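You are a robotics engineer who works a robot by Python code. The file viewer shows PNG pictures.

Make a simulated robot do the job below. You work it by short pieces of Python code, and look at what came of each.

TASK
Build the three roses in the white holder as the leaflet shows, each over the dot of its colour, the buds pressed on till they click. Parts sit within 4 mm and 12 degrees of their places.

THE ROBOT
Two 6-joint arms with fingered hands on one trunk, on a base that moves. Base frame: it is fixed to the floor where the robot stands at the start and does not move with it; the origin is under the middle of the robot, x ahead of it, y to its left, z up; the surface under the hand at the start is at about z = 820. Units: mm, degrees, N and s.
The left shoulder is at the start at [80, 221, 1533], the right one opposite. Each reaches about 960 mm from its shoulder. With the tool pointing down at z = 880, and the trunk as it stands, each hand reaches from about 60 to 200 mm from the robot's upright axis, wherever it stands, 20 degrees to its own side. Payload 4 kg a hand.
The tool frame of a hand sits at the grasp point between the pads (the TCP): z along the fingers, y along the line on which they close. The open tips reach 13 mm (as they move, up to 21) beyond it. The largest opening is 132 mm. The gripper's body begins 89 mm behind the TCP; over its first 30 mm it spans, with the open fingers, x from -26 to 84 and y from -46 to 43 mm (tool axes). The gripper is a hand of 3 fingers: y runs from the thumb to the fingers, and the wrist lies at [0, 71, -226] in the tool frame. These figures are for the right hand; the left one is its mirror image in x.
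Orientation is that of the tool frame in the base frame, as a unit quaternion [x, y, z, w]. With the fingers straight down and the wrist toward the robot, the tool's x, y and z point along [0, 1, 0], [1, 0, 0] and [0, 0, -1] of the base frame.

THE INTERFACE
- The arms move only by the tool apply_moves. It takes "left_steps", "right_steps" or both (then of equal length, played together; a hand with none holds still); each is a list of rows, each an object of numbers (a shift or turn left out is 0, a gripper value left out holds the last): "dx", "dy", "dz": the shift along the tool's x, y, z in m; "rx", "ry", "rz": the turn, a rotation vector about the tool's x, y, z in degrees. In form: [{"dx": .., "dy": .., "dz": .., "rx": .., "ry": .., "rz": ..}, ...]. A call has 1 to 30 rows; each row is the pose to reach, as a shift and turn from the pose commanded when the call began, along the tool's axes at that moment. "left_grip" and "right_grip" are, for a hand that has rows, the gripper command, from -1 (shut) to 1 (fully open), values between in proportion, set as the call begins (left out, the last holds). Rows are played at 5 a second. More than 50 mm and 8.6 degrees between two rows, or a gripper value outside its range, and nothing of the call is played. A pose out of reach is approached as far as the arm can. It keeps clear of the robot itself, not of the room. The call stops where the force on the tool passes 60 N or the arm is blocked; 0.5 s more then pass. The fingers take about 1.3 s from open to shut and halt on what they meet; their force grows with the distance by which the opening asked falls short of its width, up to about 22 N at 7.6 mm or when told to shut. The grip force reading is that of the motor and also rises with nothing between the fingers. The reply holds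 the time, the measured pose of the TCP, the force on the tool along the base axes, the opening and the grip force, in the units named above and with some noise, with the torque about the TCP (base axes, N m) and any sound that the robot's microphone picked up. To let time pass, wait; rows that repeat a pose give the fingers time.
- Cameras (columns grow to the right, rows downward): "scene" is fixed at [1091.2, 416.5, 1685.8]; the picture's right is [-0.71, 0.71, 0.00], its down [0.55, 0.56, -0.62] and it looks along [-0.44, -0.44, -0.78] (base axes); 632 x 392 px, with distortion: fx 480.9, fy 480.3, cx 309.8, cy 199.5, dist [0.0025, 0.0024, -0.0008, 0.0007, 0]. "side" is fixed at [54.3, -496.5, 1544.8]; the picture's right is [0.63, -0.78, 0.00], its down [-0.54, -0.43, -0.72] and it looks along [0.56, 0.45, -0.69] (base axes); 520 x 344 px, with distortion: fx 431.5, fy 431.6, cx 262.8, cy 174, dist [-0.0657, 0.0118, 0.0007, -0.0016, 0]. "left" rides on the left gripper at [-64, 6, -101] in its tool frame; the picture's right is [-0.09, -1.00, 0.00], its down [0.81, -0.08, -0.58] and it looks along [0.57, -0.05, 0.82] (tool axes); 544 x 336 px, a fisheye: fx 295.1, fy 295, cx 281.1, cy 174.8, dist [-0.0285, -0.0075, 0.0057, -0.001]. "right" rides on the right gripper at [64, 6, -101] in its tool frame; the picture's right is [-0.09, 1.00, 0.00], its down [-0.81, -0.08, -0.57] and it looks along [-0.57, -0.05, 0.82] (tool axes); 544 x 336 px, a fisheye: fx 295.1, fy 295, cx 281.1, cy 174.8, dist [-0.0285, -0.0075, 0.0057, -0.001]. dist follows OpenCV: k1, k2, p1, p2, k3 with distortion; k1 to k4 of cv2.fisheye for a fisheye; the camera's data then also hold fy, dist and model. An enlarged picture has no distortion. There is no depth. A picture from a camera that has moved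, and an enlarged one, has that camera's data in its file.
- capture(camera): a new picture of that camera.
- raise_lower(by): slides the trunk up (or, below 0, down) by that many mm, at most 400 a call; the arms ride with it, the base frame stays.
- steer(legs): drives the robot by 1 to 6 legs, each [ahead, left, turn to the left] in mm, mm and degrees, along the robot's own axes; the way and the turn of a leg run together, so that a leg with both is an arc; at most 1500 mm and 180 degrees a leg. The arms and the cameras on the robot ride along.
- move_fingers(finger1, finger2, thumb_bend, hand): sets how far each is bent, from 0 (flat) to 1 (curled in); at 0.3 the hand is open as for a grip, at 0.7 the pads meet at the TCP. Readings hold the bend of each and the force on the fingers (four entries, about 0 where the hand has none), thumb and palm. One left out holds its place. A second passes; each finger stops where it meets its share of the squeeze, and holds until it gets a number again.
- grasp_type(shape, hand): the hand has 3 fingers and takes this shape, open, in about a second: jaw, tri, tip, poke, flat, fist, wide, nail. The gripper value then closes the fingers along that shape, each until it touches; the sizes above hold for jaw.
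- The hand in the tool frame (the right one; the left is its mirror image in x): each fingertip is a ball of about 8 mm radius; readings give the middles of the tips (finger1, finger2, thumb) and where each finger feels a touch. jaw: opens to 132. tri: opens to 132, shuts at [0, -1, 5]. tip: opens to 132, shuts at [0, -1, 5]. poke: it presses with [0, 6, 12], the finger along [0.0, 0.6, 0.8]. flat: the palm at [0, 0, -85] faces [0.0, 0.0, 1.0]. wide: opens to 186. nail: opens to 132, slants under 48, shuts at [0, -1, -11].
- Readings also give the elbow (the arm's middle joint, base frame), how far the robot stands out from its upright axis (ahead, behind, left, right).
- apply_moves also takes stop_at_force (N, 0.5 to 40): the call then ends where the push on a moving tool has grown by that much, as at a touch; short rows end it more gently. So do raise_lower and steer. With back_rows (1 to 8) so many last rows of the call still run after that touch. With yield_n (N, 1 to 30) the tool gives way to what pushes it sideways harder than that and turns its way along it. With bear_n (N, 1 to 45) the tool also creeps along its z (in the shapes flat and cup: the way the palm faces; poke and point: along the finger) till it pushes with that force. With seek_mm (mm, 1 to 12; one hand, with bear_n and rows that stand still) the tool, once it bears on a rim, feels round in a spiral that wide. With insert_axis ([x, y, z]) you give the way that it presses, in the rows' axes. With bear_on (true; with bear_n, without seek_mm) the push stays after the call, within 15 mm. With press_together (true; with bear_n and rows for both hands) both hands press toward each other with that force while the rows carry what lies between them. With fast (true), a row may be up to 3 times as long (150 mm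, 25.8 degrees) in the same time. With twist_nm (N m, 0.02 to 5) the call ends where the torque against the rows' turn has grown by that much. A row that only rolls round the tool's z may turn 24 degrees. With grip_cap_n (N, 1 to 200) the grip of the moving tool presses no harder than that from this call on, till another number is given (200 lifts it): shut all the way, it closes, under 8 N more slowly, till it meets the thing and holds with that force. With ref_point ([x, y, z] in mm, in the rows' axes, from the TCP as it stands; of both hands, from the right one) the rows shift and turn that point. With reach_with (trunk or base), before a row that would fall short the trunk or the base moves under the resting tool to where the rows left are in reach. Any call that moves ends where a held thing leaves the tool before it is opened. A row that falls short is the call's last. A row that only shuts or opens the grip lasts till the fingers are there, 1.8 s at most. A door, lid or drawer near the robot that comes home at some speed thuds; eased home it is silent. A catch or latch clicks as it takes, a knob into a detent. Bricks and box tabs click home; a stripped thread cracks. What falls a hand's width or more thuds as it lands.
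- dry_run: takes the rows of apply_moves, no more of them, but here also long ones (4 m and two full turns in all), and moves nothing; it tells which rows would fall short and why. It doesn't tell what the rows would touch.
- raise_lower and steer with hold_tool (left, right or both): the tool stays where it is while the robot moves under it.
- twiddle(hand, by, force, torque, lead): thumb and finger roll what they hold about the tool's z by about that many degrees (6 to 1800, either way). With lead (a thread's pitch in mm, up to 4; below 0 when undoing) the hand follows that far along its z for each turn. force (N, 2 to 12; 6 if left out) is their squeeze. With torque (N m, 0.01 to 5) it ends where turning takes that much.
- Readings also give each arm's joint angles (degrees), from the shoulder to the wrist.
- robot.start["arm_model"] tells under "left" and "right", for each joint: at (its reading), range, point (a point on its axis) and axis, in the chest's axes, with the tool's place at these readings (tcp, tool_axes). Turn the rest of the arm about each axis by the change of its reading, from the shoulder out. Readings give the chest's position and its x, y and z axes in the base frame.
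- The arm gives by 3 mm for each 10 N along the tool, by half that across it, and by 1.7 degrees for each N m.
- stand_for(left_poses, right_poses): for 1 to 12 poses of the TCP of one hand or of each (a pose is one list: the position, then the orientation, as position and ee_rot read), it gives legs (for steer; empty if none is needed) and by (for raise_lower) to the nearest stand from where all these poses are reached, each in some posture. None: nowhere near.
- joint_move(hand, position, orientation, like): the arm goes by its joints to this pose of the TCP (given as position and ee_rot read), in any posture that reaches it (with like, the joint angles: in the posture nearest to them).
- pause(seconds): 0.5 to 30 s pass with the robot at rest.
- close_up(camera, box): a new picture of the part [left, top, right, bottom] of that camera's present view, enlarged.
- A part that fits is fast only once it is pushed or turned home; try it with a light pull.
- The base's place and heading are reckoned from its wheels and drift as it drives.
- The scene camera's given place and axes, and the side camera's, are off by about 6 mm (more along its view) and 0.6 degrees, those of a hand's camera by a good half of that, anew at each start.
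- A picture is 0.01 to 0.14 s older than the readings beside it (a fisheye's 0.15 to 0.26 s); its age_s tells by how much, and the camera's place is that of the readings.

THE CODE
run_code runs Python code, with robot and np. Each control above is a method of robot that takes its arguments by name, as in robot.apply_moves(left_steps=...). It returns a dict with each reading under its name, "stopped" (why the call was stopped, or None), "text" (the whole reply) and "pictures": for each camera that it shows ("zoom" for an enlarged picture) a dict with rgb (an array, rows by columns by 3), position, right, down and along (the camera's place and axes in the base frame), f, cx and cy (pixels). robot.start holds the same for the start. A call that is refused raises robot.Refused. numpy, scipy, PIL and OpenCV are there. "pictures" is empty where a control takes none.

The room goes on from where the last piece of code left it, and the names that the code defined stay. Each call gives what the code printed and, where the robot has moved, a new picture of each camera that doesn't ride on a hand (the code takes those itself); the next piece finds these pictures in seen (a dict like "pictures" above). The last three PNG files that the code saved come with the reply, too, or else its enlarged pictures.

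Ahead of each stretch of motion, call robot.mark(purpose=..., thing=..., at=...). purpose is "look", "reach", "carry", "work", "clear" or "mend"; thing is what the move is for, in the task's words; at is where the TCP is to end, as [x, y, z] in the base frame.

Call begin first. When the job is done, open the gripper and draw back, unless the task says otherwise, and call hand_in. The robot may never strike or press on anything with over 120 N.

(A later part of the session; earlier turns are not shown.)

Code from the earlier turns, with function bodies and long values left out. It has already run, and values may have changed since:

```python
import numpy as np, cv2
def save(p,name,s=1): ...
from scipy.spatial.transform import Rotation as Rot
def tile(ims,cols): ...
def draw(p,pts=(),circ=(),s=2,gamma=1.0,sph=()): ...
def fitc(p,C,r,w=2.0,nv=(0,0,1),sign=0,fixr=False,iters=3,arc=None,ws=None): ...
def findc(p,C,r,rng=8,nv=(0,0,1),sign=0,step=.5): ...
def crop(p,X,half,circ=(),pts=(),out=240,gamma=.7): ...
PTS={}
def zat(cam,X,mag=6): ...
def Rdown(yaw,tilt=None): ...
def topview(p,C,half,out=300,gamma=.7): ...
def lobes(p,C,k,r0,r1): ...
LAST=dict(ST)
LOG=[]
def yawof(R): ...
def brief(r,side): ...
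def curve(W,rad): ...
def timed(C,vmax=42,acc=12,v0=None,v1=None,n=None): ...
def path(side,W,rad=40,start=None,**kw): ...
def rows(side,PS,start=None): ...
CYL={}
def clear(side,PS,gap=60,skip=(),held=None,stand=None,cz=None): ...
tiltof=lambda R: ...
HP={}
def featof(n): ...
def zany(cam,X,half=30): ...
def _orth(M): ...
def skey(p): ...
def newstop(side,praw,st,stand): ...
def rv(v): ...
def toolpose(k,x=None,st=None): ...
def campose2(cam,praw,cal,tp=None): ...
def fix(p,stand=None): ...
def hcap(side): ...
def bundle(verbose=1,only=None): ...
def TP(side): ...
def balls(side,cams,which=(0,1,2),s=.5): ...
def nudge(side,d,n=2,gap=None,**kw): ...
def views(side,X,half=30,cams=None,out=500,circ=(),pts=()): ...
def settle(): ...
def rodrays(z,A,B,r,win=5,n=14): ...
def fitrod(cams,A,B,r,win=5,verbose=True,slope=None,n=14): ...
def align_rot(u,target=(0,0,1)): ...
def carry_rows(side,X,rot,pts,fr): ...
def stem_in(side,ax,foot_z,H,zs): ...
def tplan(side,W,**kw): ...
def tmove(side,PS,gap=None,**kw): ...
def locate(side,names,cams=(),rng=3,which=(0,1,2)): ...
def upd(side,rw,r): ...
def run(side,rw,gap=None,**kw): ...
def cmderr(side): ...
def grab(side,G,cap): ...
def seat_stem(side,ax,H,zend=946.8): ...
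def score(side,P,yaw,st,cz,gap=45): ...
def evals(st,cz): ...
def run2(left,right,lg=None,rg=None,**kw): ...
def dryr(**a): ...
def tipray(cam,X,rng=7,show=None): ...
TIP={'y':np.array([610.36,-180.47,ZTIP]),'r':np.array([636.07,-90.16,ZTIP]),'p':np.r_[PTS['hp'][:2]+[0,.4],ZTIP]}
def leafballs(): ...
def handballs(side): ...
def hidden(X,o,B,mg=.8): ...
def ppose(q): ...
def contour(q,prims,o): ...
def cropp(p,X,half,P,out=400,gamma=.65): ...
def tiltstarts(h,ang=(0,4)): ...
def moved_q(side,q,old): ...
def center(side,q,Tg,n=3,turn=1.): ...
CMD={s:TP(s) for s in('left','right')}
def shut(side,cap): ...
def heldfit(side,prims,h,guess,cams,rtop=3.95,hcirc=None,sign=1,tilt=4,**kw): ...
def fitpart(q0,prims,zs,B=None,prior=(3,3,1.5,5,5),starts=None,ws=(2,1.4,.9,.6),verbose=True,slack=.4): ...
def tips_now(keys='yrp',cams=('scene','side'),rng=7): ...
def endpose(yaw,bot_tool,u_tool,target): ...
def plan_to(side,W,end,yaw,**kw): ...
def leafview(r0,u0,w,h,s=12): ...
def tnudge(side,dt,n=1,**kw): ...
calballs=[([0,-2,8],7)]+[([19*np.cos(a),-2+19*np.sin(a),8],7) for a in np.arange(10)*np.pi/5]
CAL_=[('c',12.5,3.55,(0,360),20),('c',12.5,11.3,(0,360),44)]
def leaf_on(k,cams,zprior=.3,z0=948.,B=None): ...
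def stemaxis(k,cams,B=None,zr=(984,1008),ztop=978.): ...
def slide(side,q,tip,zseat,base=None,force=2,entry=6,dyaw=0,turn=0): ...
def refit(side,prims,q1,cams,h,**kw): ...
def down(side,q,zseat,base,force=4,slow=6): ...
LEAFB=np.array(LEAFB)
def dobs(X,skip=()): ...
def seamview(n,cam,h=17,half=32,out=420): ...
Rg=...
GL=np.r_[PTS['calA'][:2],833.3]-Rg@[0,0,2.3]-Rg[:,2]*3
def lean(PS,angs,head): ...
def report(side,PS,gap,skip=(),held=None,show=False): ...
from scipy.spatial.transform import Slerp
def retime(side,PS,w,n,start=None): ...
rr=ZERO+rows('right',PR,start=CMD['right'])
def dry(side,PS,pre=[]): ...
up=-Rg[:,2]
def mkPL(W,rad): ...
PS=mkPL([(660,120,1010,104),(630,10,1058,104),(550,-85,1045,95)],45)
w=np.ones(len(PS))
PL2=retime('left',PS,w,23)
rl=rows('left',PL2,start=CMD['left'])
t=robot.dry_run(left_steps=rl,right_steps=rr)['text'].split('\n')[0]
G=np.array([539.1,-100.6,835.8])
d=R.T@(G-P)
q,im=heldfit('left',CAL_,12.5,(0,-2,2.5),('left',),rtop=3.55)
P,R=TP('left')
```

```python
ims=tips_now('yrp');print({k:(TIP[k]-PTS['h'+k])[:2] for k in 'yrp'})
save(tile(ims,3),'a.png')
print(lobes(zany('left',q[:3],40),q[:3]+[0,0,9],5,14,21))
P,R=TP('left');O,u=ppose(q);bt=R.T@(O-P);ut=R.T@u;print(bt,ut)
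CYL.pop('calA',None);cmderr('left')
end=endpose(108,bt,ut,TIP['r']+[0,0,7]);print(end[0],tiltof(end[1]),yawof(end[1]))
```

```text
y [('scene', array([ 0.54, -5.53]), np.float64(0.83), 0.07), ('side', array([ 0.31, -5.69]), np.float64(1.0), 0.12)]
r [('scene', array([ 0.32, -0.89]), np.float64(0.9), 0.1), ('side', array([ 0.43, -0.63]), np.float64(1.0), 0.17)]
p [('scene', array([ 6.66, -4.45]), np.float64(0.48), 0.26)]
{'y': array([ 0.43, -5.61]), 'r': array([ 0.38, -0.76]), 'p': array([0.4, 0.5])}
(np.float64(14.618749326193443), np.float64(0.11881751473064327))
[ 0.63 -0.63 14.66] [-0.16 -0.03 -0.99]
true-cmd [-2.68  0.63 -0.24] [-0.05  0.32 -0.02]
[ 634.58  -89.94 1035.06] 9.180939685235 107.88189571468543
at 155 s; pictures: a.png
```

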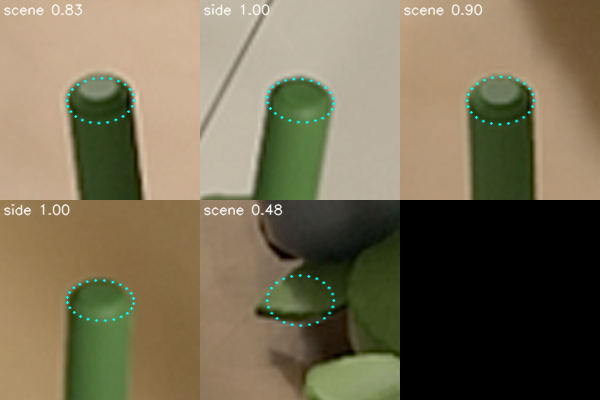

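```python
def route(side,pts,Rend,f0=.2,f1=.85,rad=40,start=None,**kw):
    p,R=start or CMD[side];W=[np.r_[p,0]]+[np.r_[x,0] for x in pts]
    Q,f=timed(curve(W,rad if np.isscalar(rad) else [0]+list(rad)),**kw)
    sl=Slerp([0,1],Rot.from_matrix(np.array([R,Rend])));g=np.clip((f-f0)/(f1-f0),0,1);g=.5*g+.5*g*g*(3-2*g)
    return [(q[:3],sl(x).as_matrix()) for q,x in zip(Q,g)]
p=CMD['left'][0];E=end[0]+[.8,0,0]
PS=route('left',[p+up*150,(545,-98,1052),E+[0,0,17],E],end[1],.35,.85,rad=[40,40,12,0])
report('left',PS,19,held=calballs);print(clear('left',PS[-4:],19,held=calballs))
ok=dry('left',PS)
seat=[(end[0]-[0,0,d],end[1]) for d in(20,42)];print(clear('left',seat,19,skip=('rr',)),clear('left',seat,45,skip=('rr',)))
if ok:
    robot.mark(purpose='carry',thing='last calyx to the red stem',at=[float(v) for v in E])
    run('left',rows('left',PS,start=CMD['left']));settle()
    ims=locate('left',['hy','hr','hp'],cams=('left','scene'))
    q,im=heldfit('left',CAL_,12.5,(-1.3,-1,2.3),('left','scene','side'),rtop=3.55)
    P,R=TP('left');print('top in tool',R.T@(q[:3]+ppose(q)[1]*12.5-P),'bottom-tip',q[:3]-TIP['r'])
    save(tile(im,3),'b.png');save(tile(views('left',TIP['r']+[0,0,5],30,('left','scene','side'),out=440,pts=[TIP['r']]),3),'a.png')
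```

```text
left rows 12 joint margin 11@6 leaflet 144@0 max dq 10 end q [-43. -31.   0. 130.  23. -63. 133.]
   clear [('rr', (4, 11)), ('leaves', (6, 0)), ('rack', (18, 0)), ('inP', (20, 0))] steps 41 6.1
[('rr', (4, 3)), ('leaves', (51, 3)), ('ry_', (53, 3)), ('rp_', (54, 3))]
dry: every row is in reach
[('leaves', (11, 1)), ('rp_', (32, 1)), ('ry_', (35, 1)), ('ry', (37, 1))] [('leaves', (11, 1)), ('rp_', (26, 1)), ('ry_', (30, 1)), ('ry', (35, 1))]
left t 156.6 stop: stopped in row 4 (left hand): the held thing left the tool; the commanded pose is now the measured one | p [ 534.3 -101.9  864.9] yaw 88.2 tilt 8.61 F [-0.3, -0.1, -0.8] gap 5.7 grip 0.0 ff [0.0, 0.1, 0.0, 0.0, 0.0, 0.0] q [-62.8, -34.3, 0.0, 102.0, 34.1, -35.7, 114.2] cz 1583.4
   > left joints allow a turn about the tool's z of: [320.0, -10.0]
   > stopped in row 4 (left hand): the held thing left the tool; the commanded pose is now the measured one
   hy [-0.74 -0.62] r 18.95 e 0.02 
left 0 off [ 0.85  1.42 -0.39] e 0.05
left 1 off [-0.33  1.36  0.27] e 0.06
left 2 off [-1.09 -1.13  0.54] e 0.30
scene 0 off [0.63 1.16 0.27] e 0.08
scene 1 off [-0.71  0.69  1.15] e 0.28
scene 2 off [ 2.02 -0.02 -1.84] e 0.29
  resid ball0 left [ 1.5  -0.81]
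  resid ball1 left [1.32 0.53]
  resid ball2 left [-1.22  1.12]
  resid ball1 scene [ 0.65 -1.11]
  resid ball2 scene [-1.19  2.58]
true [ 535.43 -100.48  865.04] yaw 87.96 tilt 8.83 x [-0.02 -0.01  0.06  0.34  0.98  0.42]
  top in tool [-3.91 -4.91  2.72]
part [ 541.9  -105.06  851.81  -11.36    4.81] hand-cam slack [ 1.49 -0.17 -0.08] score 40 {'left': (34, 0.24), 'scene': (20, 0.18), 'side': (20, 0.13)}
top in tool [-3.93 -3.4   1.65] bottom-tip [ -94.59  -14.68 -161.69]
at 157 s; pictures: scene, side, b.png, a.png
```

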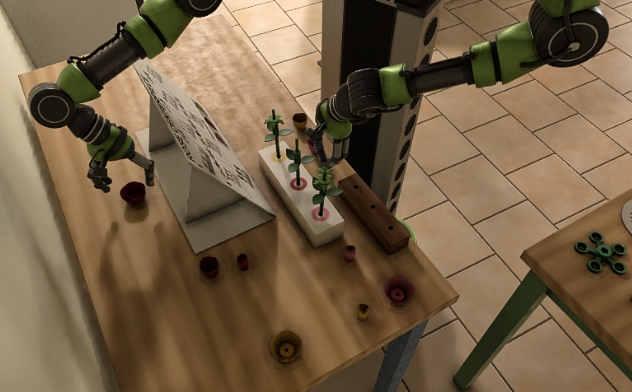

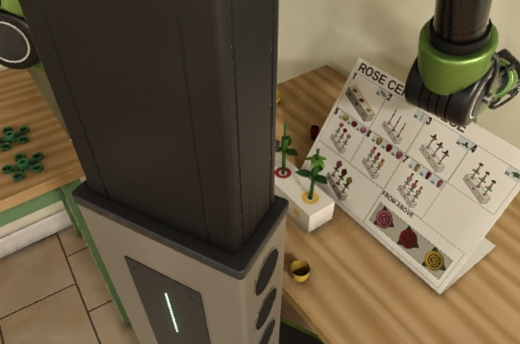

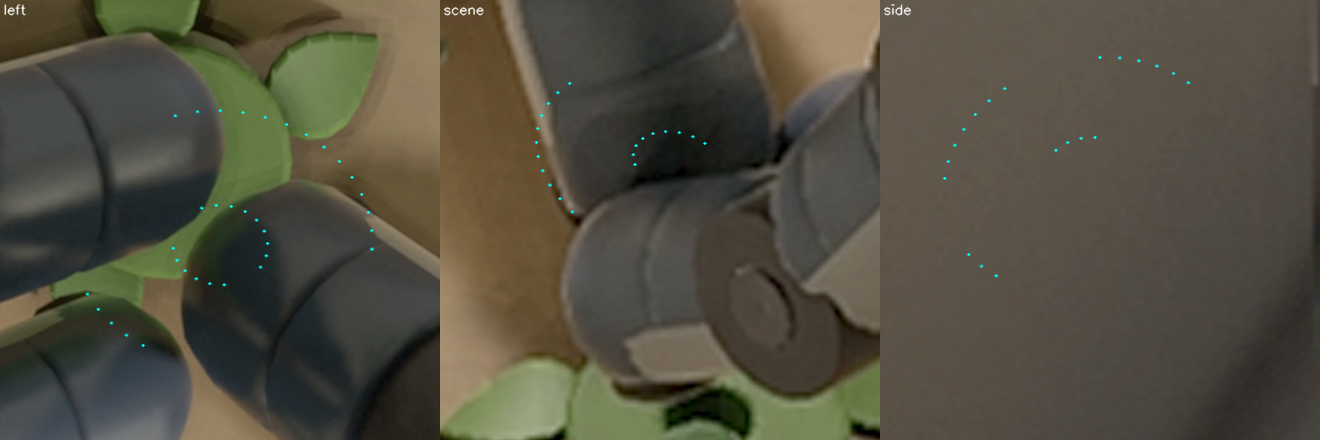

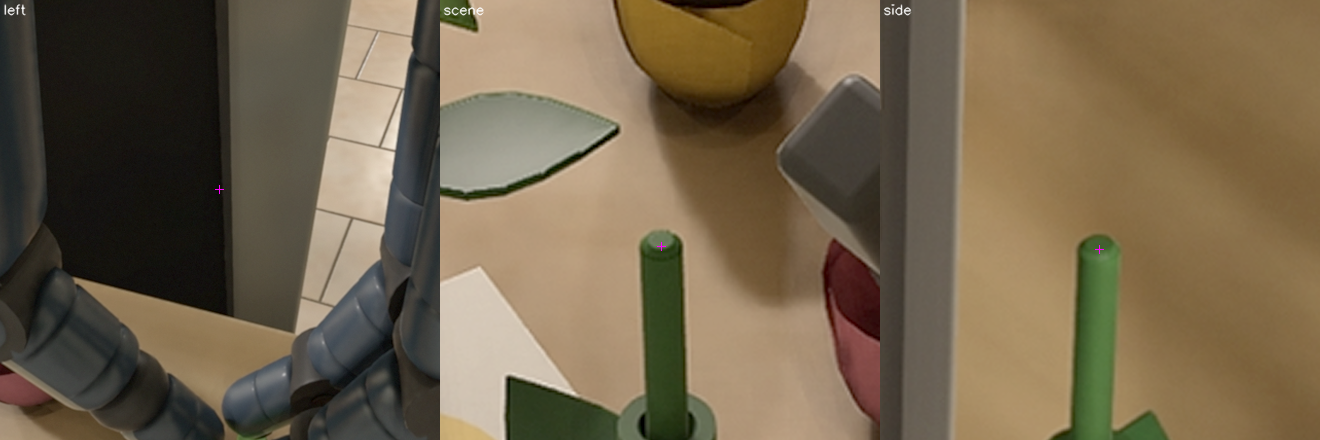

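```python
CYL['calA']=(539.5,-101,26,835)
for l in LOG[-3:]: print({k:v for k,v in l.items() if k in('t','left_position','left_fingertips','left_finger_gap','left_touch','stopped')})
hcap('left');save(tile([cv2.resize(HP['left']['rgb'],None,fx=1.3,fy=1.3)]+views('left',PTS['calA'],40,('left','scene'),out=560,circ=[(PTS['calA'],11.3)]),3),'a.png')
```

```text
{'stopped': None, 't': 155.4, 'left_position': [537.5, -101.0, 836.2], 'left_finger_gap': 19.0, 'left_fingertips': [[-12.2, 13.9, 5.1], [12.1, 15.6, 5.3], [-0.7, -20.4, 3.9]], 'left_touch': [[-9.4, 10.0, 7.2], [11.4, 12.1, 8.1], [1.6, -14.9, 7.0]]}
{'stopped': 'stopped in row 4 (left hand): the held thing left the tool; the commanded pose is now the measured one', 't': 156.6, 'left_position': [534.3, -101.9, 864.9], 'left_finger_gap': 5.7, 'left_fingertips': [[-11.8, 8.0, 4.3], [11.9, 7.8, 5.1], [0.4, -13.2, 4.2]]}
{'stopped': None, 't': 157.1, 'left_position': [533.8, -101.5, 864.8], 'left_finger_gap': 0.1, 'left_fingertips': [[-12.7, 3.6, 4.9], [11.9, 3.6, 5.1], [0.7, -7.2, 4.3]]}
at 157 s; pictures: none, as the robot has not moved
```

View a.png

```text
The path a.png is not an absolute path, it should start with `/`. Maybe you meant /a.png?
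```

```python
hcap('left');ims=[cv2.resize(HP['left']['rgb'],None,fx=1.3,fy=1.3)]+views('left',PTS['calA'],40,('left','scene'),out=560,circ=[(PTS['calA'],11.3)]);save(tile(ims,3),'c.png');print(TP('left'))
```

```text
(array([ 535.43, -100.48,  865.04]), array([[-0.99,  0.04,  0.15],
       [ 0.03,  1.  , -0.01],
       [-0.15, -0.  , -0.99]]))
at 157 s; pictures: none, as the robot has not moved
```

```python
import os,time
print(os.getcwd(),[(f,os.path.getmtime(f)-time.time(),os.path.getsize(f)) for f in os.listdir('.') if f.endswith('.png')][-12:])
print([i.shape for i in ims])
save(cv2.resize(tile(ims,3),None,fx=.75,fy=.75,interpolation=cv2.INTER_AREA),'b.png')
```

```text
/workdir/runs/start0 [('a.png', -22.447517156600952, 917449), ('c.png', -11.127551794052124, 917629), ('b.png', -41.07556462287903, 454811)]
[(437, 707, 3), (560, 560, 3), (560, 560, 3)]
at 157 s; pictures: b.png
```

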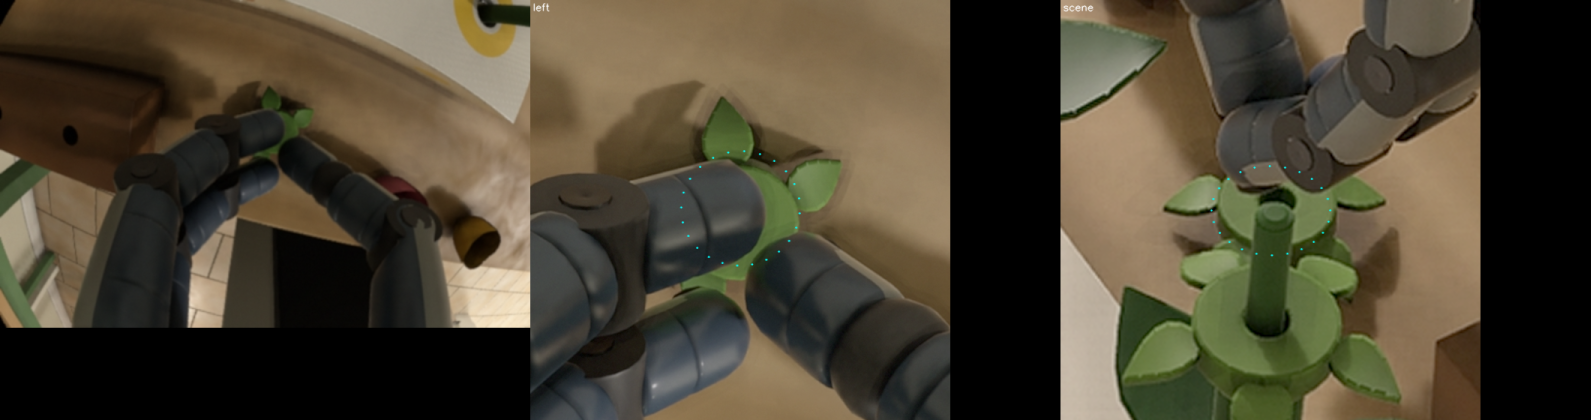

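```python
P,R=TP('left');Cc=P+R@[-70,6,-110]
print(LEAFB[np.linalg.norm(LEAFB[:,:2]-PTS['hr'][:2],axis=1)<46].round(0))
z1=zat('scene',Cc,4);z2=zat('side',PTS['hr']+[0,0,90],4)
lb=[(b[:3],b[3]) for b in LEAFB if np.linalg.norm(b[:2]-PTS['hr'][:2])<46]
save(tile([draw(z1,pts=[P+R@[-64,6,-101]],sph=[(P+R@[-68,6,-112],22)],s=1.5,gamma=.7),draw(z2,sph=lb,s=1.5,gamma=.7)],2),'b.png')
Pr,Rr=CMD['right'];z3=zat('scene',Pr+Rr@[70,6,-110],6);save(draw(z3,pts=[Pr+Rr@[64,6,-101]],s=1.5,gamma=.7),'c.png')
```

```text
[[ 650.  -86.  952.    9.]
 [ 659.  -84.  955.   12.]
 [ 669.  -81.  958.    8.]
 [ 675.  -80.  961.    4.]
 [ 626.  -80.  952.    9.]
 [ 619.  -73.  955.   12.]
 [ 612.  -65.  958.    8.]
 [ 608.  -61.  961.    4.]
 [ 632. -103.  952.    9.]
 [ 630. -113.  955.   12.]
 [ 627. -122.  958.    8.]
 [ 625. -128.  961.    4.]]
at 157 s; pictures: b.png, c.png
```

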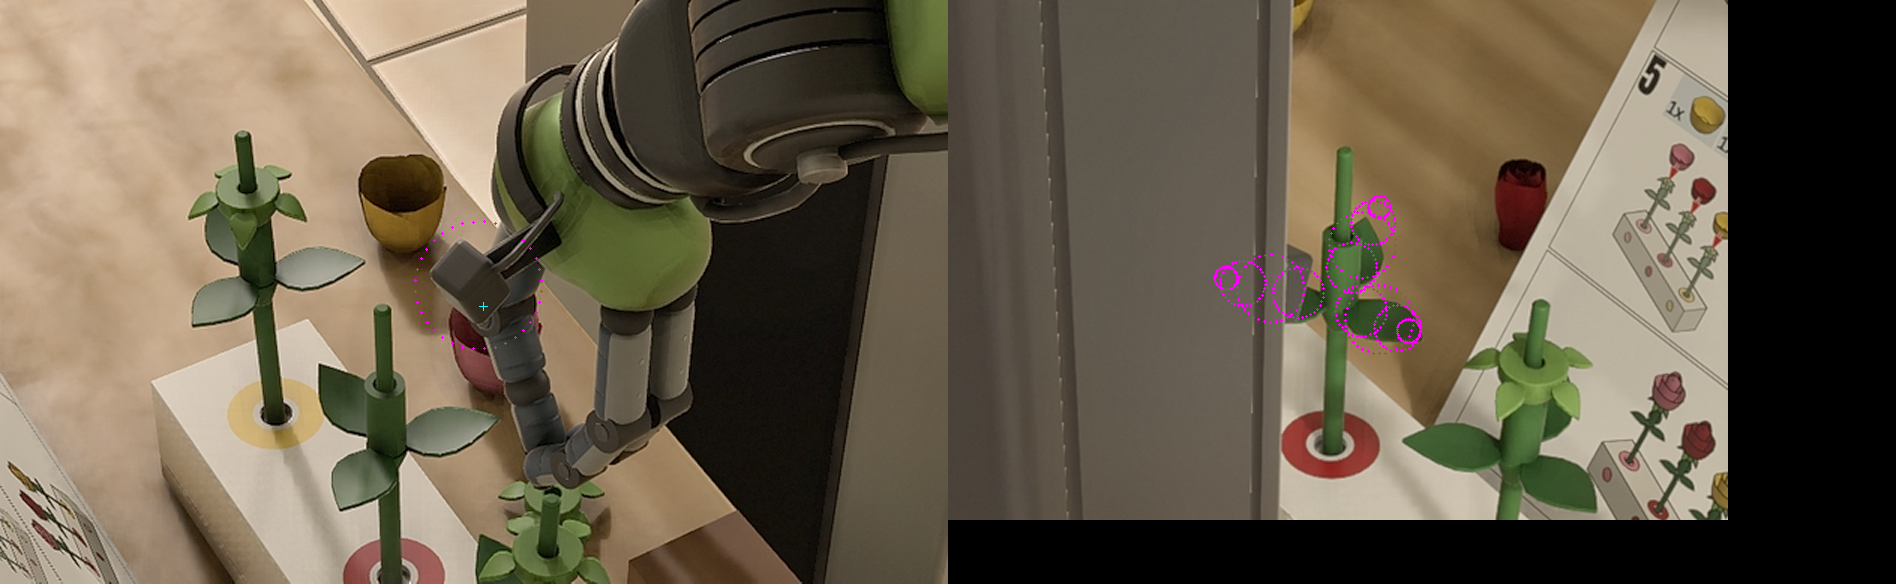

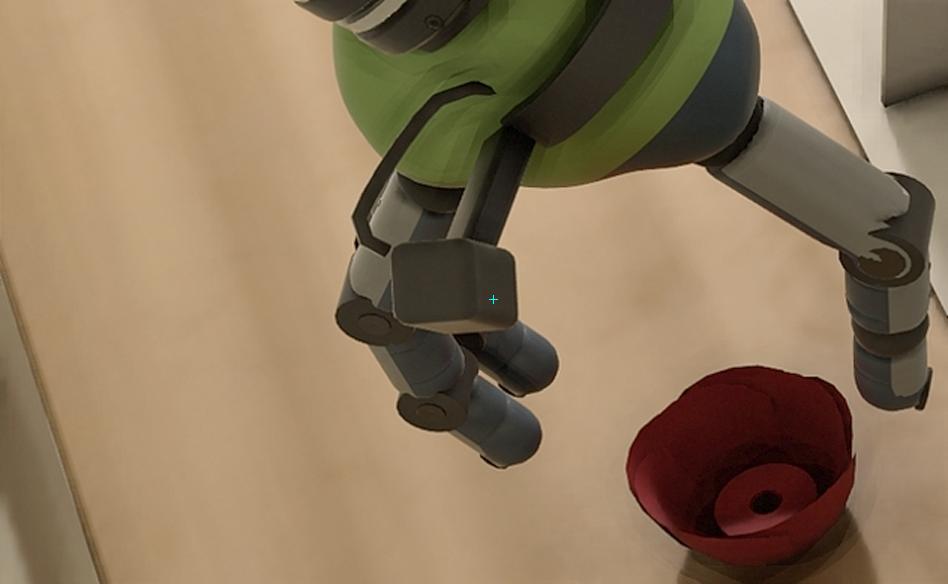

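```python
def cambox(side,P,R):
    sx=1 if side=='right' else -1;al=np.array([-.57*sx,-.05,.82]);rt=np.array([-.09,1.*sx,0]);rt-=al*(rt@al);rt/=np.linalg.norm(rt);dn=np.cross(al,rt)
    g=np.linspace(-10.5,10.5,5);U=np.array([[a,b,c] for a in g for b in g for c in g]);L=np.array([64*sx,6,-101])-al*10.5+U@np.array([rt,dn,al])
    return P+L@R.T
print((cambox('left',np.zeros(3),np.eye(3))).min(0),(cambox('left',np.zeros(3),np.eye(3))).max(0))
def Rlean(yaw,l): return lean([(0,Rdown(yaw))],[l],yaw-90)[0][1]
H=PTS['hr']
for yaw in(80,84,88,92):
    s=''
    for l in(0,2,3,4,5,9):
        m1=m2=1e9
        for dz in(0,5,10,20,30):
            X=cambox('left',np.array([538.3-dz*.3,-100.4,835+dz]),Rlean(yaw,l));m1=min(m1,(np.linalg.norm(X[:,None]-LEAFB[None,:,:3],axis=2)-LEAFB[None,:,3]).min());m2=min(m2,(np.linalg.norm(X[:,:2]-H[:2],axis=1)-6.5).min())
        s+='  lean %d: leaves %4.1f stem %4.1f'%(l,m1,m2)
    print(yaw,s)
z=zany('left',PTS['calA'],35);C=PTS['calA']+[-1,0,0];save(tile([topview(z,C-[0,0,3],30,500),topview(zat('scene',C),C-[0,0,3],30,500)],2),'b.png')
```

```text
[ -85.48   -5.23 -124.24] [-54.49  18.28 -94.98]
80   lean 0: leaves -2.8 stem  7.8  lean 2: leaves  0.2 stem 11.0  lean 3: leaves  1.7 stem 12.7  lean 4: leaves  3.4 stem 14.6  lean 5: leaves  5.3 stem 16.4  lean 9: leaves 13.5 stem 24.4
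84   lean 0: leaves -3.3 stem  6.3  lean 2: leaves -0.2 stem 10.2  lean 3: leaves  1.2 stem 12.2  lean 4: leaves  2.9 stem 14.2  lean 5: leaves  4.9 stem 16.3  lean 9: leaves 10.2 stem 24.7
88   lean 0: leaves -1.5 stem  6.9  lean 2: leaves  0.6 stem 10.8  lean 3: leaves  1.1 stem 12.8  lean 4: leaves  1.3 stem 14.9  lean 5: leaves  2.0 stem 16.9  lean 9: leaves  7.8 stem 25.4
92   lean 0: leaves -4.9 stem  7.1  lean 2: leaves -4.3 stem 11.1  lean 3: leaves -3.3 stem 13.1  lean 4: leaves -2.5 stem 15.1  lean 5: leaves -1.2 stem 17.2  lean 9: leaves  6.6 stem 25.6
at 157 s; pictures: b.png
```

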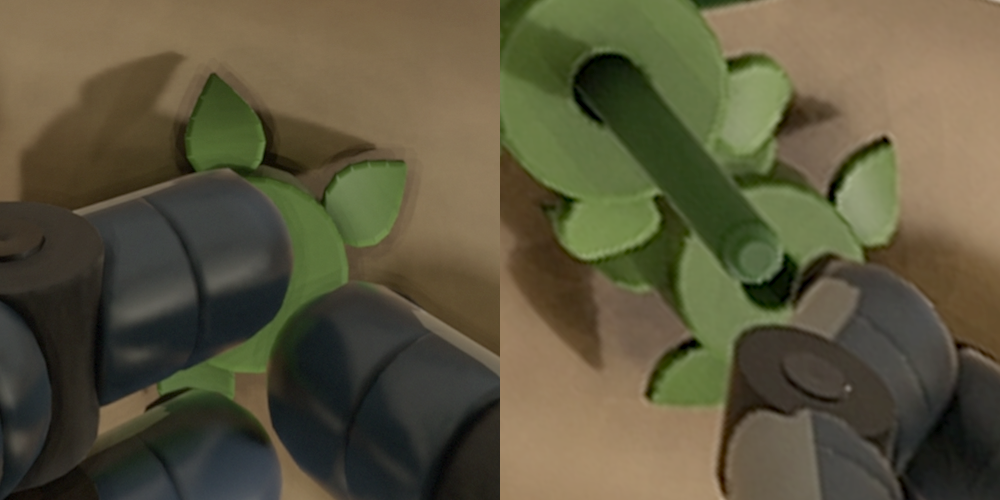

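```python
cmderr('left');R2=Rlean(84,4.5);Cn=np.array([538.5,-101.2,829.9]);G=Cn-R2@[0,-1.8,5];print(G)
PS=route('left',[G+[-1.5,0,10],G+[0,0,3]],R2,.1,.95,rad=5,acc=4,v1=2.5)
for P,R in PS:
    X=cambox('left',P,R);print(P.round(1),round(tiltof(R),1),round((np.linalg.norm(X[:,None]-LEAFB[None,:,:3],axis=2)-LEAFB[None,:,3]).min(),1))
if dry('left',PS):
    robot.mark(purpose='mend',thing='last calyx (grip it anew)',at=[float(v) for v in G])
    run('left',rows('left',PS,start=CMD['left']),36);settle()
    ims=locate('left',['hy'],cams=('left',),which=(0,1))
    z=zany('left',PTS['calA'],30);C=findc(z,PTS['calA'],3.6,4,sign=1);C,r_,e=fitc(z,C,3.6,1.2,sign=1);C2,r2,e2=fitc(z,C,11.3,1.2);P,R=TP('left');print(C,r_,C2,r2,R.T@(C-P))
    save(tile(views('left',C,40,('left','scene'),out=500,circ=[(C,11.3)])+views('left',P+R@[-70,6,-110],60,('scene',),out=500),3),'b.png')
```

```text
true-cmd [0. 0. 0.] [0. 0. 0.]
[538.3  -99.37 834.88]
[ 535.7 -100.3  861.1] 8.7 19.1
[536.2 -99.8 853.2] 7.2 12.9
[536.9 -99.5 845.6] 5.5 7.7
[537.7 -99.4 840.5] 4.6 5.3
[538.3 -99.4 837.9] 4.5 4.0
dry: every row is in reach
left t 158.6 stop: None | p [ 535.6 -100.4  836.8] yaw 84.1 tilt 4.59 F [-0.3, 0.3, -0.2] gap 35.1 grip 0.0 ff [0.1, 0.0, 0.0, 0.1, 0.1, 0.0] q [-55.0, -30.5, 0.0, 95.6, 42.8, -43.4, 100.1] cz 1583.4
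   > left joints allow a turn about the tool's z of: [310.0, -20.0]
left 0 off [ 0.4   0.07 -0.22] e 0.04
left 1 off [ 0.49 -0.01 -0.35] e 0.05
true [ 536.16 -100.04  837.56] yaw 84.11 tilt 4.63 x [ 0. -0.  0.  0.  0.  0.]
[ 535.65 -102.35  833.22] 3.549483907158202 [ 535.73 -102.36  833.22] 11.438998241248061 [ 0.62 -2.35  4.3 ]
at 159 s; pictures: scene, side, b.png
```

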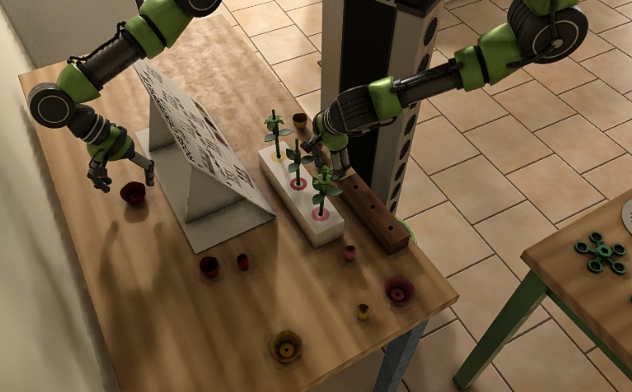

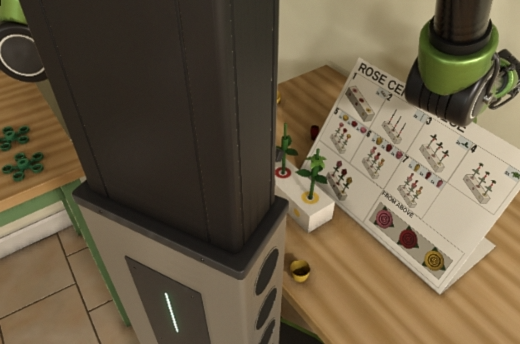

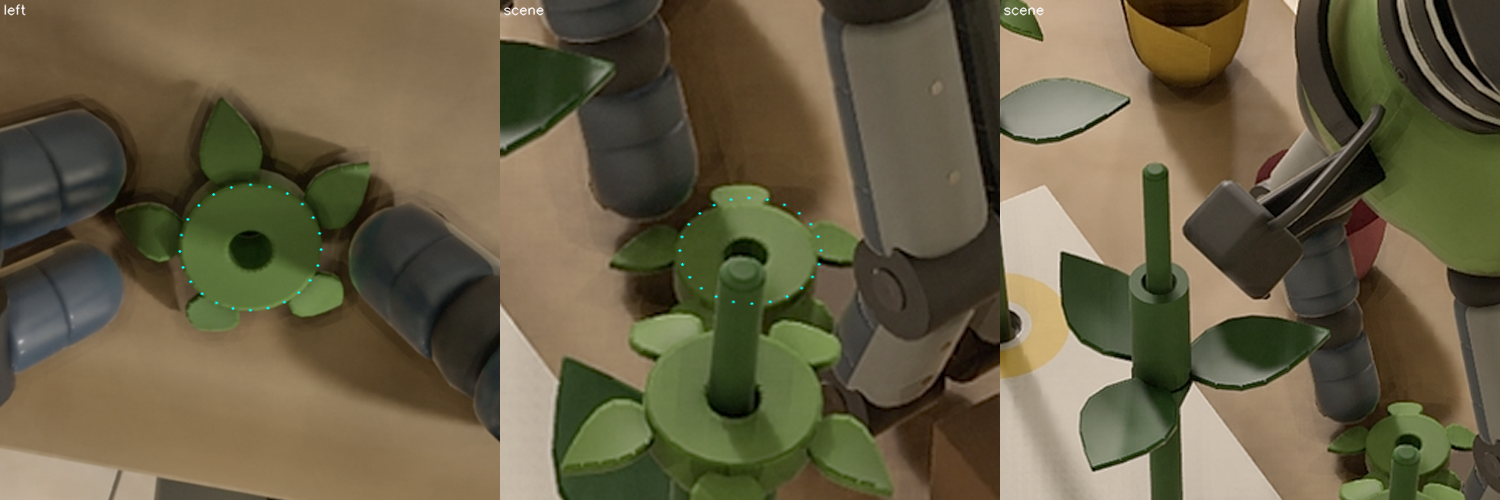

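```python
q,im=heldfit('left',CAL_,12.5,(0.6,-2.3,3.6),('left',),rtop=3.55,prior=(3,3,3,.5,.5),tilt=.1)
P,R=TP('left');top=R.T@(q[:3]+ppose(q)[1]*12.5-P);print('top in tool',top)
d=top-np.array([0,-2.0,1.3]);d[:2]*=.7;print('nudge',d)
if 0<d[2]<4:
    run('left',[dict(dx=d[0]/1000,dy=d[1]/1000,dz=d[2]/1000,ry=0.)])
    shut('left',6);settle();brief(LAST|{'stopped':None},'left')
    ims=locate('left',[],cams=('left',))
    q,im=heldfit('left',CAL_,12.5,(0,-2,1.5),('left',),rtop=3.55,prior=(3,3,3,2,2),tilt=1)
    P,R=TP('left');print('top in tool',R.T@(q[:3]+ppose(q)[1]*12.5-P),'axis in tool',R.T@ppose(q)[1])
    save(tile(im+views('left',q[:3]+[0,0,12],40,('left','scene'),out=440),3),'b.png')
```

```text
top in tool [ 0.1  -2.25  3.64]
part [ 536.39 -102.33  822.1     0.01   -0.03] hand-cam slack [ 0.   -0.    0.01] score 72 {'left': (64, 0.03)}
top in tool [-0.22 -2.26  2.99]
nudge [-0.15 -0.18  1.69]
left t 160.2 stop: None | p [ 535.9 -100.3  835.5] yaw 84.2 tilt 4.59 F [0.2, -0.3, 0.6] gap 36.4 grip 0.0 ff [0.1, 1.0, 0.0, 0.0, 0.0, 0.0] q [-54.9, -30.2, 0.0, 95.0, 42.9, -43.4, 99.9] cz 1583.4
   > left_touch: [-, [16.2, 25.7, 14.4], -]
   > left joints allow a turn about the tool's z of: [310.0, -20.0]
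left t 161.0 stop: None | p [ 537.1 -101.1  835.7] yaw 84.2 tilt 4.59 F [0.8, 2.2, 4.1] gap 20.4 grip 0.0 ff [1.3, 3.9, 0.1, 0.0, 1.6, 0.0] q [-54.9, -30.2, 0.0, 95.2, 42.7, -43.5, 100.0] cz 1583.5
   > left_mean force: [-0.16, 0.44, 2.53]
   > left_touch: [[-9.2, 14.2, 6.6], [15.1, 21.4, 12.7], [-0.6, -13.3, 6.2]]
   > right_mean force: [-0.04, -0.02, 0.36]
   > left joints allow a turn about the tool's z of: [310.0, -20.0]
[[-12.4, 18.5, 5.4], [12.1, 21.8, 5.1], [0.3, -18.9, 5.2]]
left t 161.5 stop: None | p [ 537.2 -100.9  836.1] yaw 84.3 tilt 4.58 F [0.9, 1.6, 5.2] gap 18.7 grip 0.1 ff [0.8, 6.8, 0.0, 0.0, 1.1, 0.0] q [-54.9, -30.2, 0.0, 95.3, 42.6, -43.6, 100.1] cz 1583.5
   > left_mean force: [-0.18, 1.6, 4.52]
   > left_touch: [[-6.0, 15.3, 6.9], [15.0, 17.4, 14.1], [0.0, -13.7, 7.0]]
   > right_mean force: [-0.09, 0.03, 0.3]
left 0 off [ 0.74 -0.81 -0.27] e 0.06
left 1 off [ 1.26  1.86 -1.12] e 0.26
left 2 off [ 0.55 -0.03 -0.34] e 0.12
  resid ball1 left [ 1.99 -1.53]
true [ 538.2  -100.42  836.54] yaw 84.15 tilt 4.56 x [ 0. -0. -0.  0.  0.  0.]
  top in tool [-1.18  1.14  1.61]
part [539.71 -99.32 822.44  -0.06  -0.36] hand-cam slack [ 0.  0. -0.] score 63 {'left': (64, 0.07)}
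top in tool [-1.25  1.16  1.71] axis in tool [-0.08 -0.   -1.  ]
at 161 s; pictures: scene, side, b.png
```

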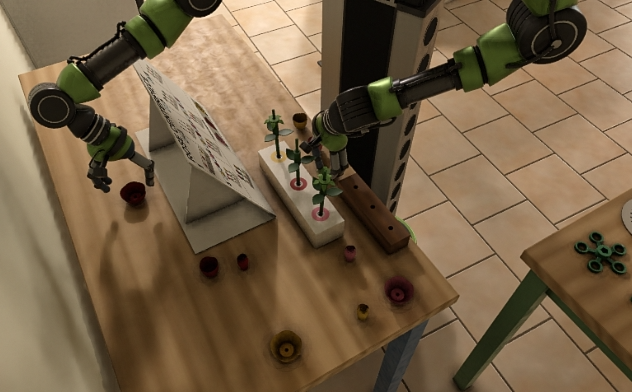

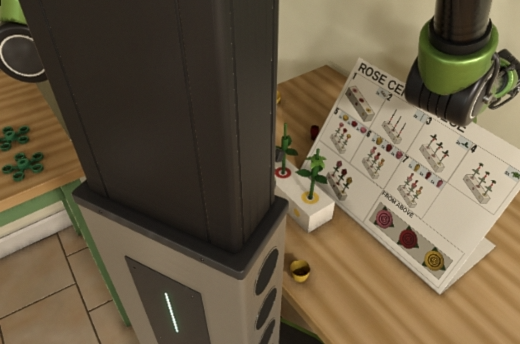

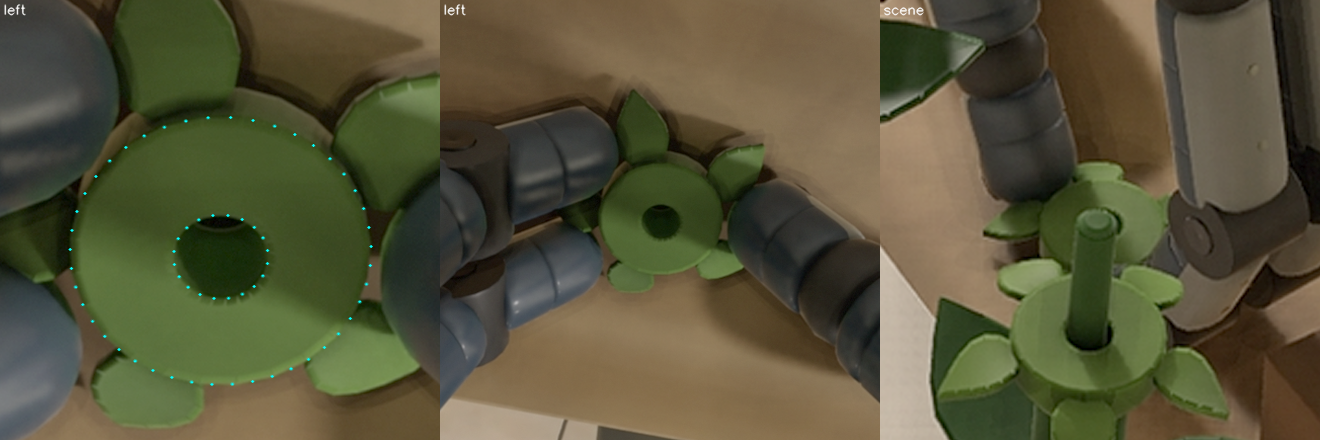

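```python
P0,R0=CMD['left'];print(P0,tiltof(R0));R3=Rdown(84);E=P0+[-5.5,0,1.0]
PS=route('left',[P0+[-2,0,1.3],E],R3,0,1,rad=1,n=3)
for P,R in PS:
    X=cambox('left',P,R);print(P.round(1),round(tiltof(R),1),round((np.linalg.norm(X[:,None]-LEAFB[None,:,:3],axis=2)-LEAFB[None,:,3]).min(),1))
run('left',rows('left',PS,start=CMD['left']),24)
shut('left',6);settle();brief(LAST|{'stopped':None},'left')
ims=locate('left',[],cams=('left',))
q,im=heldfit('left',CAL_,12.5,(0,-2,1.8),('left',),rtop=3.55,prior=(3,3,3,2,2),tilt=1)
P,R=TP('left');print('top in tool',R.T@(q[:3]+ppose(q)[1]*12.5-P),'axis in tool',R.T@ppose(q)[1])
save(tile(im+views('left',q[:3]+[0,0,12],40,('left',),out=440)+views('left',P+R@[-70,6,-110],60,('scene',),out=440),3),'b.png')
```

```text
[538.56 -99.58 836.21] 4.499999999999766
[536.9 -99.6 837.2] 3.1 2.6
[534.3 -99.6 837.3] 0.8 1.1
[533.1 -99.6 837.2] 0.0 1.3
left t 162.7 stop: None | p [ 531.3 -100.6  835.4] yaw 84.2 tilt 0.26 F [0.2, 0.2, 0.7] gap 26.6 grip 0.1 ff [0.6, 0.6, 0.0, 0.0, 0.0, 0.0] q [-52.4, -29.0, 0.0, 94.7, 43.6, -49.0, 100.7] cz 1583.4
   > left_touch: [[-5.0, 18.8, 6.8], [4.3, 20.1, 6.3], -]
   > left joints allow a turn about the tool's z of: [310.0, -20.0]
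left t 164.0 stop: None | p [ 531.2 -100.5  835.4] yaw 84.2 tilt 0.26 F [0.8, -0.4, 0.0] gap 20.4 grip 6.3 ff [2.2, 3.8, 0.1, 0.1, 5.8, 0.1] q [-52.4, -29.0, 0.0, 94.7, 43.6, -49.0, 100.7] cz 1583.4
   > left_mean force: [0.26, 0.38, 0.7]
   > left_touch: [[-10.5, 12.1, 7.4], [9.8, 12.6, 4.8], [-0.2, -13.5, 4.2]]
   > right_mean force: [-0.14, 0.09, 0.08]
   > left joints allow a turn about the tool's z of: [310.0, -20.0]
[[-12.1, 16.4, 5.2], [11.6, 16.2, 5.7], [-0.5, -19.3, 2.4]]
left t 164.5 stop: None | p [ 531.2 -100.6  835.4] yaw 84.2 tilt 0.26 F [0.6, 0.5, 0.3] gap 20.5 grip 5.3 ff [2.7, 3.7, 0.0, 0.0, 6.3, 0.0] q [-52.4, -29.0, 0.0, 94.7, 43.6, -49.0, 100.7] cz 1583.4
   > left_mean force: [0.01, 0.05, 0.14]
   > left_touch: [[-10.4, 12.9, 6.7], [10.9, 13.2, 4.2], [-0.1, -14.1, 3.9]]
   > right_mean force: [0.62, -0.4, 0.1]
left 0 off [ 0.58  0.33 -0.32] e 0.04
left 1 off [ 1.35  2.3  -1.21] e 0.18
left 2 off [-0.35  0.24  0.28] e 0.21
  resid ball1 left [ 2.44 -1.63]
true [ 531.76 -100.6   835.84] yaw 84.07 tilt 0.30 x [ 0.  0.  0.  0. -0.  0.]
  top in tool [-0.63  1.58  1.82]
part [533.09 -99.44 824.09   3.48   1.12] hand-cam slack [ 0.01 -0.01  0.04] score 51 {'left': (64, 0.13)}
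top in tool [-1.94  1.62 -0.71] axis in tool [-0.06  0.03 -1.  ]
at 165 s; pictures: scene, side, b.png
```

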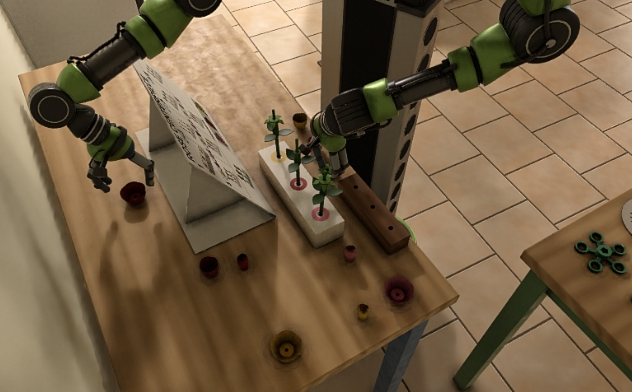

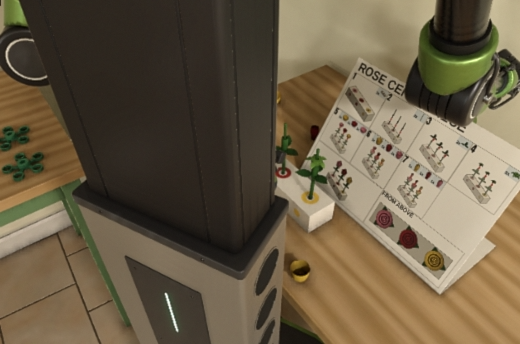

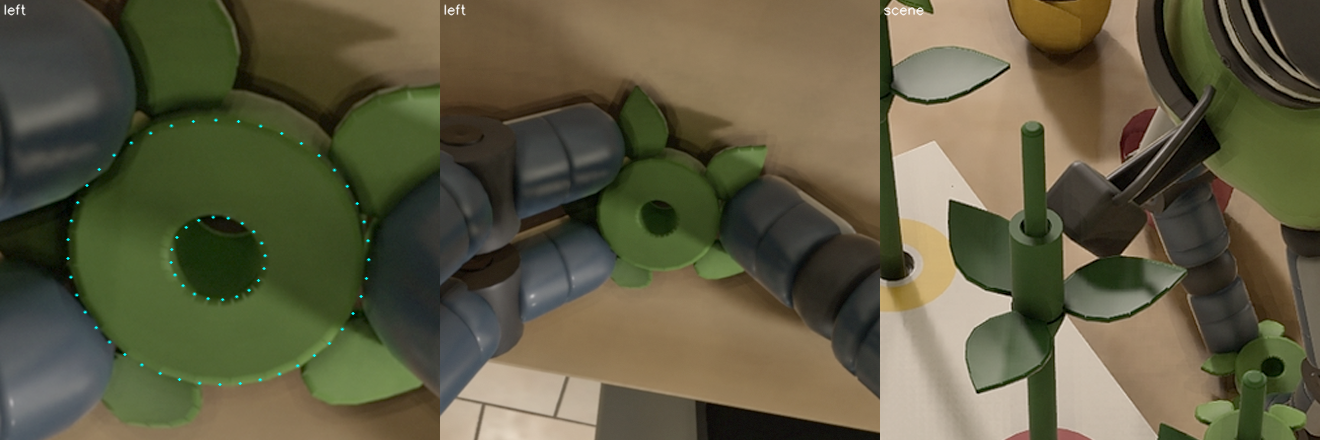

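```python
P,R=TP('left');Ct=P+R@[-1,1.5,1]
zs={c:zany(c,Ct,24) for c in('left','scene')}
pr={'*':CAL_,'left':CAL_+[('c',0,3.55,(140,220),8)],'scene':CAL_}
st_=[np.zeros(5)]+[np.r_[-np.radians(t)*12.5,0,t] for t in([0,8],[0,15],[6,12],[-6,12],[0,20])]
st_=[np.r_[-np.tan(np.radians(s[3:]))*12.5,0,s[3:]] for s in st_]
q,im=fitpart(np.r_[Ct-[0,0,12.5],0,0],pr,zs,handballs('left')*[1,1,1,.93],prior=(6,6,4,25,25),starts=st_)
print('top in tool',R.T@(q[:3]+ppose(q)[1]*12.5-P),'axis in tool',R.T@ppose(q)[1])
save(tile(im+[crop(zs['left'],Ct,26,out=440),crop(zs['scene'],Ct,26,out=440)],4),'b.png')
```

```text
part [531.87 -99.86 822.04   7.57   5.11] hand-cam slack [-0.54 -0.24  0.6 ] score 100 {'left': (71, 0.05), 'scene': (45, 0.08)}
top in tool [-1.56  2.01  1.48] axis in tool [-0.12  0.11 -0.99]
at 165 s; pictures: b.png
```

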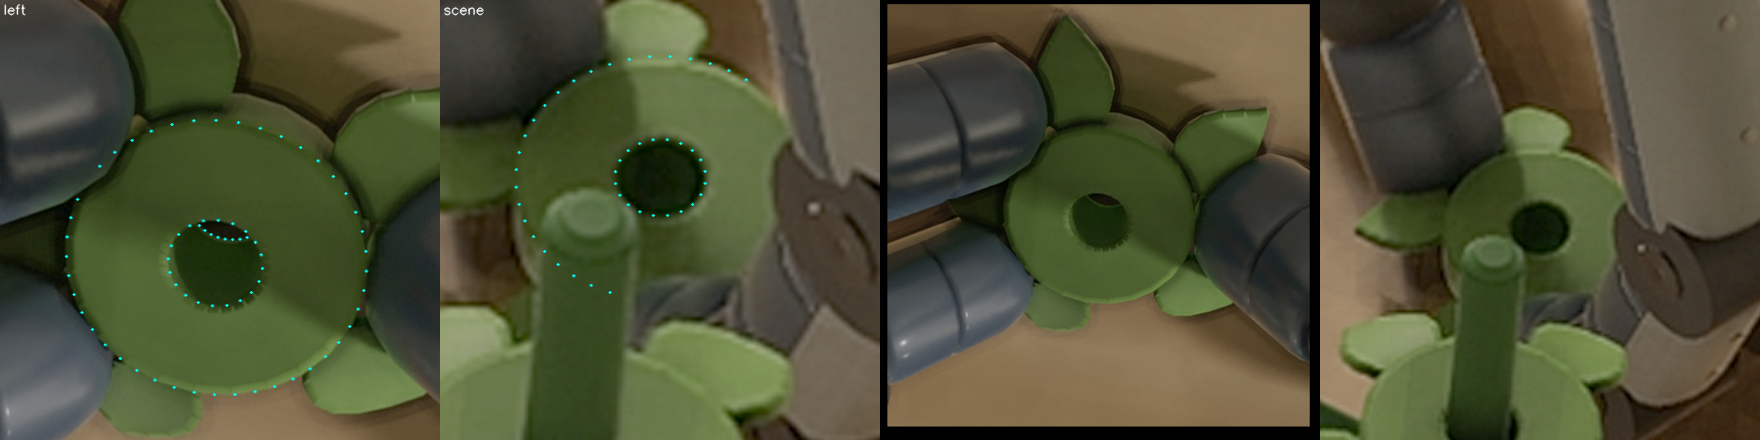

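```python
run('left',[dict(dy=.0012),dict(dy=.0024,dx=-.0003)],28);settle()
ims=locate('left',[],cams=('left',),which=(0,))
P,R=TP('left');Ct=P+R@[0,-1.8,1.2]
def calfit(side,Ct,cams,tl=6,prior=(6,6,4,25,25)):
    zs={c:zany(c,Ct,24) for c in cams};pr={'*':CAL_,side:CAL_+[('c',0,3.55,(145,215),8)]}
    C=findc(zs[side],Ct,3.55,4,sign=1)
    q,im=fitpart(np.r_[C-[0,0,12.5],0,0],pr,zs,handballs(side)*[1,1,1,.93],prior=prior,starts=tiltstarts(12.5,(0,tl)))
    P,R=TP(side);print('top in tool',R.T@(q[:3]+ppose(q)[1]*12.5-P),'axis in tool',R.T@ppose(q)[1]);return q,im
q,im=calfit('left',Ct,('left','scene'))
save(tile(im+views('left',Ct,30,('left',),out=440),3),'b.png')
```

```text
left t 165.5 stop: None | p [532.8 -99.3 837.4] yaw 84.3 tilt 0.23 F [0.2, 0.0, -0.7] gap 26.4 grip 0.1 ff [0.7, 1.0, 0.0, 0.1, 0.0, 0.0] q [-51.5, -29.1, 0.0, 94.8, 43.7, -49.6, 99.9] cz 1583.4
   > left_touch: [[-6.1, 17.7, 7.0], [7.6, 18.2, 7.1], -]
   > left joints allow a turn about the tool's z of: [310.0, -20.0]
left 0 off [-0.46 -0.19  0.26] e 0.06
true [533.56 -98.82 836.86] yaw 84.11 tilt 0.31 x [0. 0. 0. 0. 0. 0.]
part [ 534.95 -101.57  822.5     2.     -4.25] hand-cam slack [ 0.28  0.01 -0.19] score 76 {'left': (72, 0.16), 'scene': (64, 0.2)}
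top in tool [-2.18 -3.48  1.9 ] axis in tool [-0.05 -0.07 -1.  ]
at 166 s; pictures: scene, side, b.png
```

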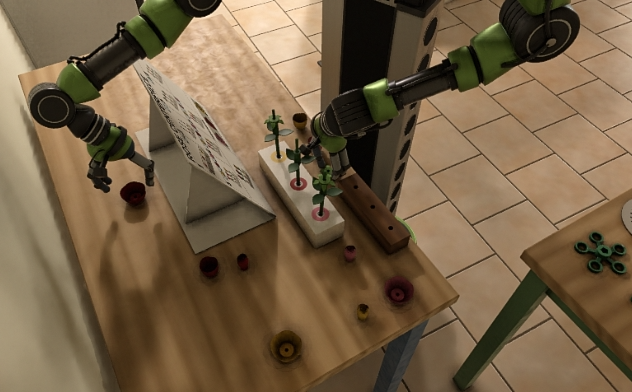

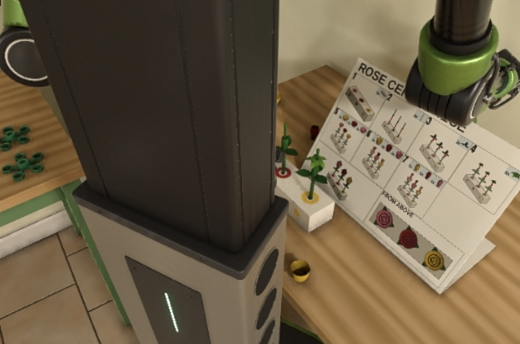

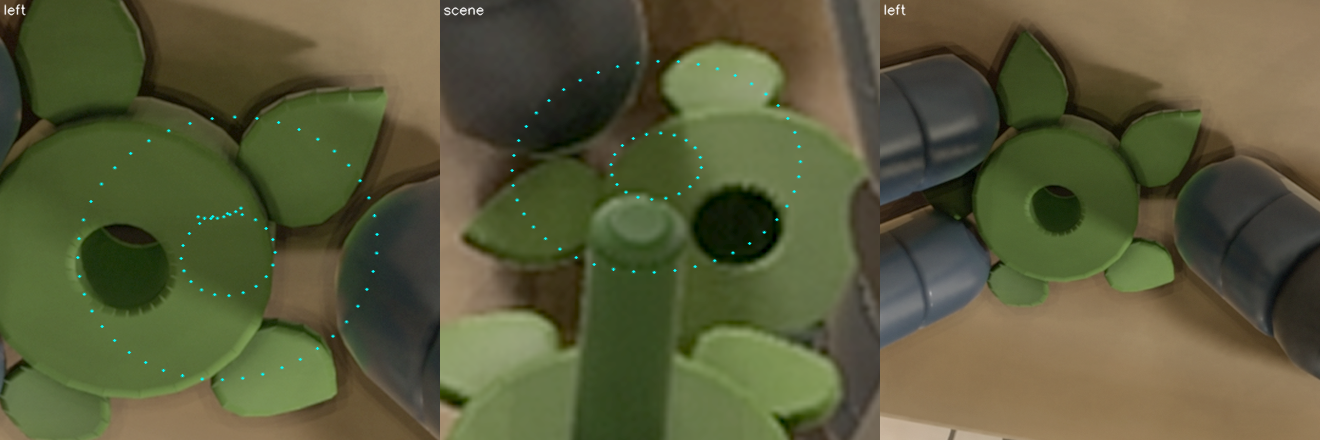

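```python
P,R=TP('left');Ct=P+R@[-1,5,1.5]
q,im=calfit('left',Ct,('left','scene'),tl=9)
save(tile(im+views('left',Ct,34,('left','scene'),out=440),4),'b.png')
zz=[zat(c,np.r_[TIP['y'][:2]*.75+PTS['hy'][:2]*.25,985]) for c in('side','scene')];save(tile([crop(z,np.r_[TIP['y'][:2]*.75+PTS['hy'][:2]*.25,985],30,out=600) for z in zz],2),'c.png')
```

```text
part [533.64 -94.61 822.71   8.11   4.05] hand-cam slack [-0.19 -0.76  0.44] score 99 {'left': (71, 0.05), 'scene': (45, 0.07)}
top in tool [-1.29  5.24  1.83] axis in tool [-0.14  0.09 -0.99]
at 166 s; pictures: b.png, c.png
```

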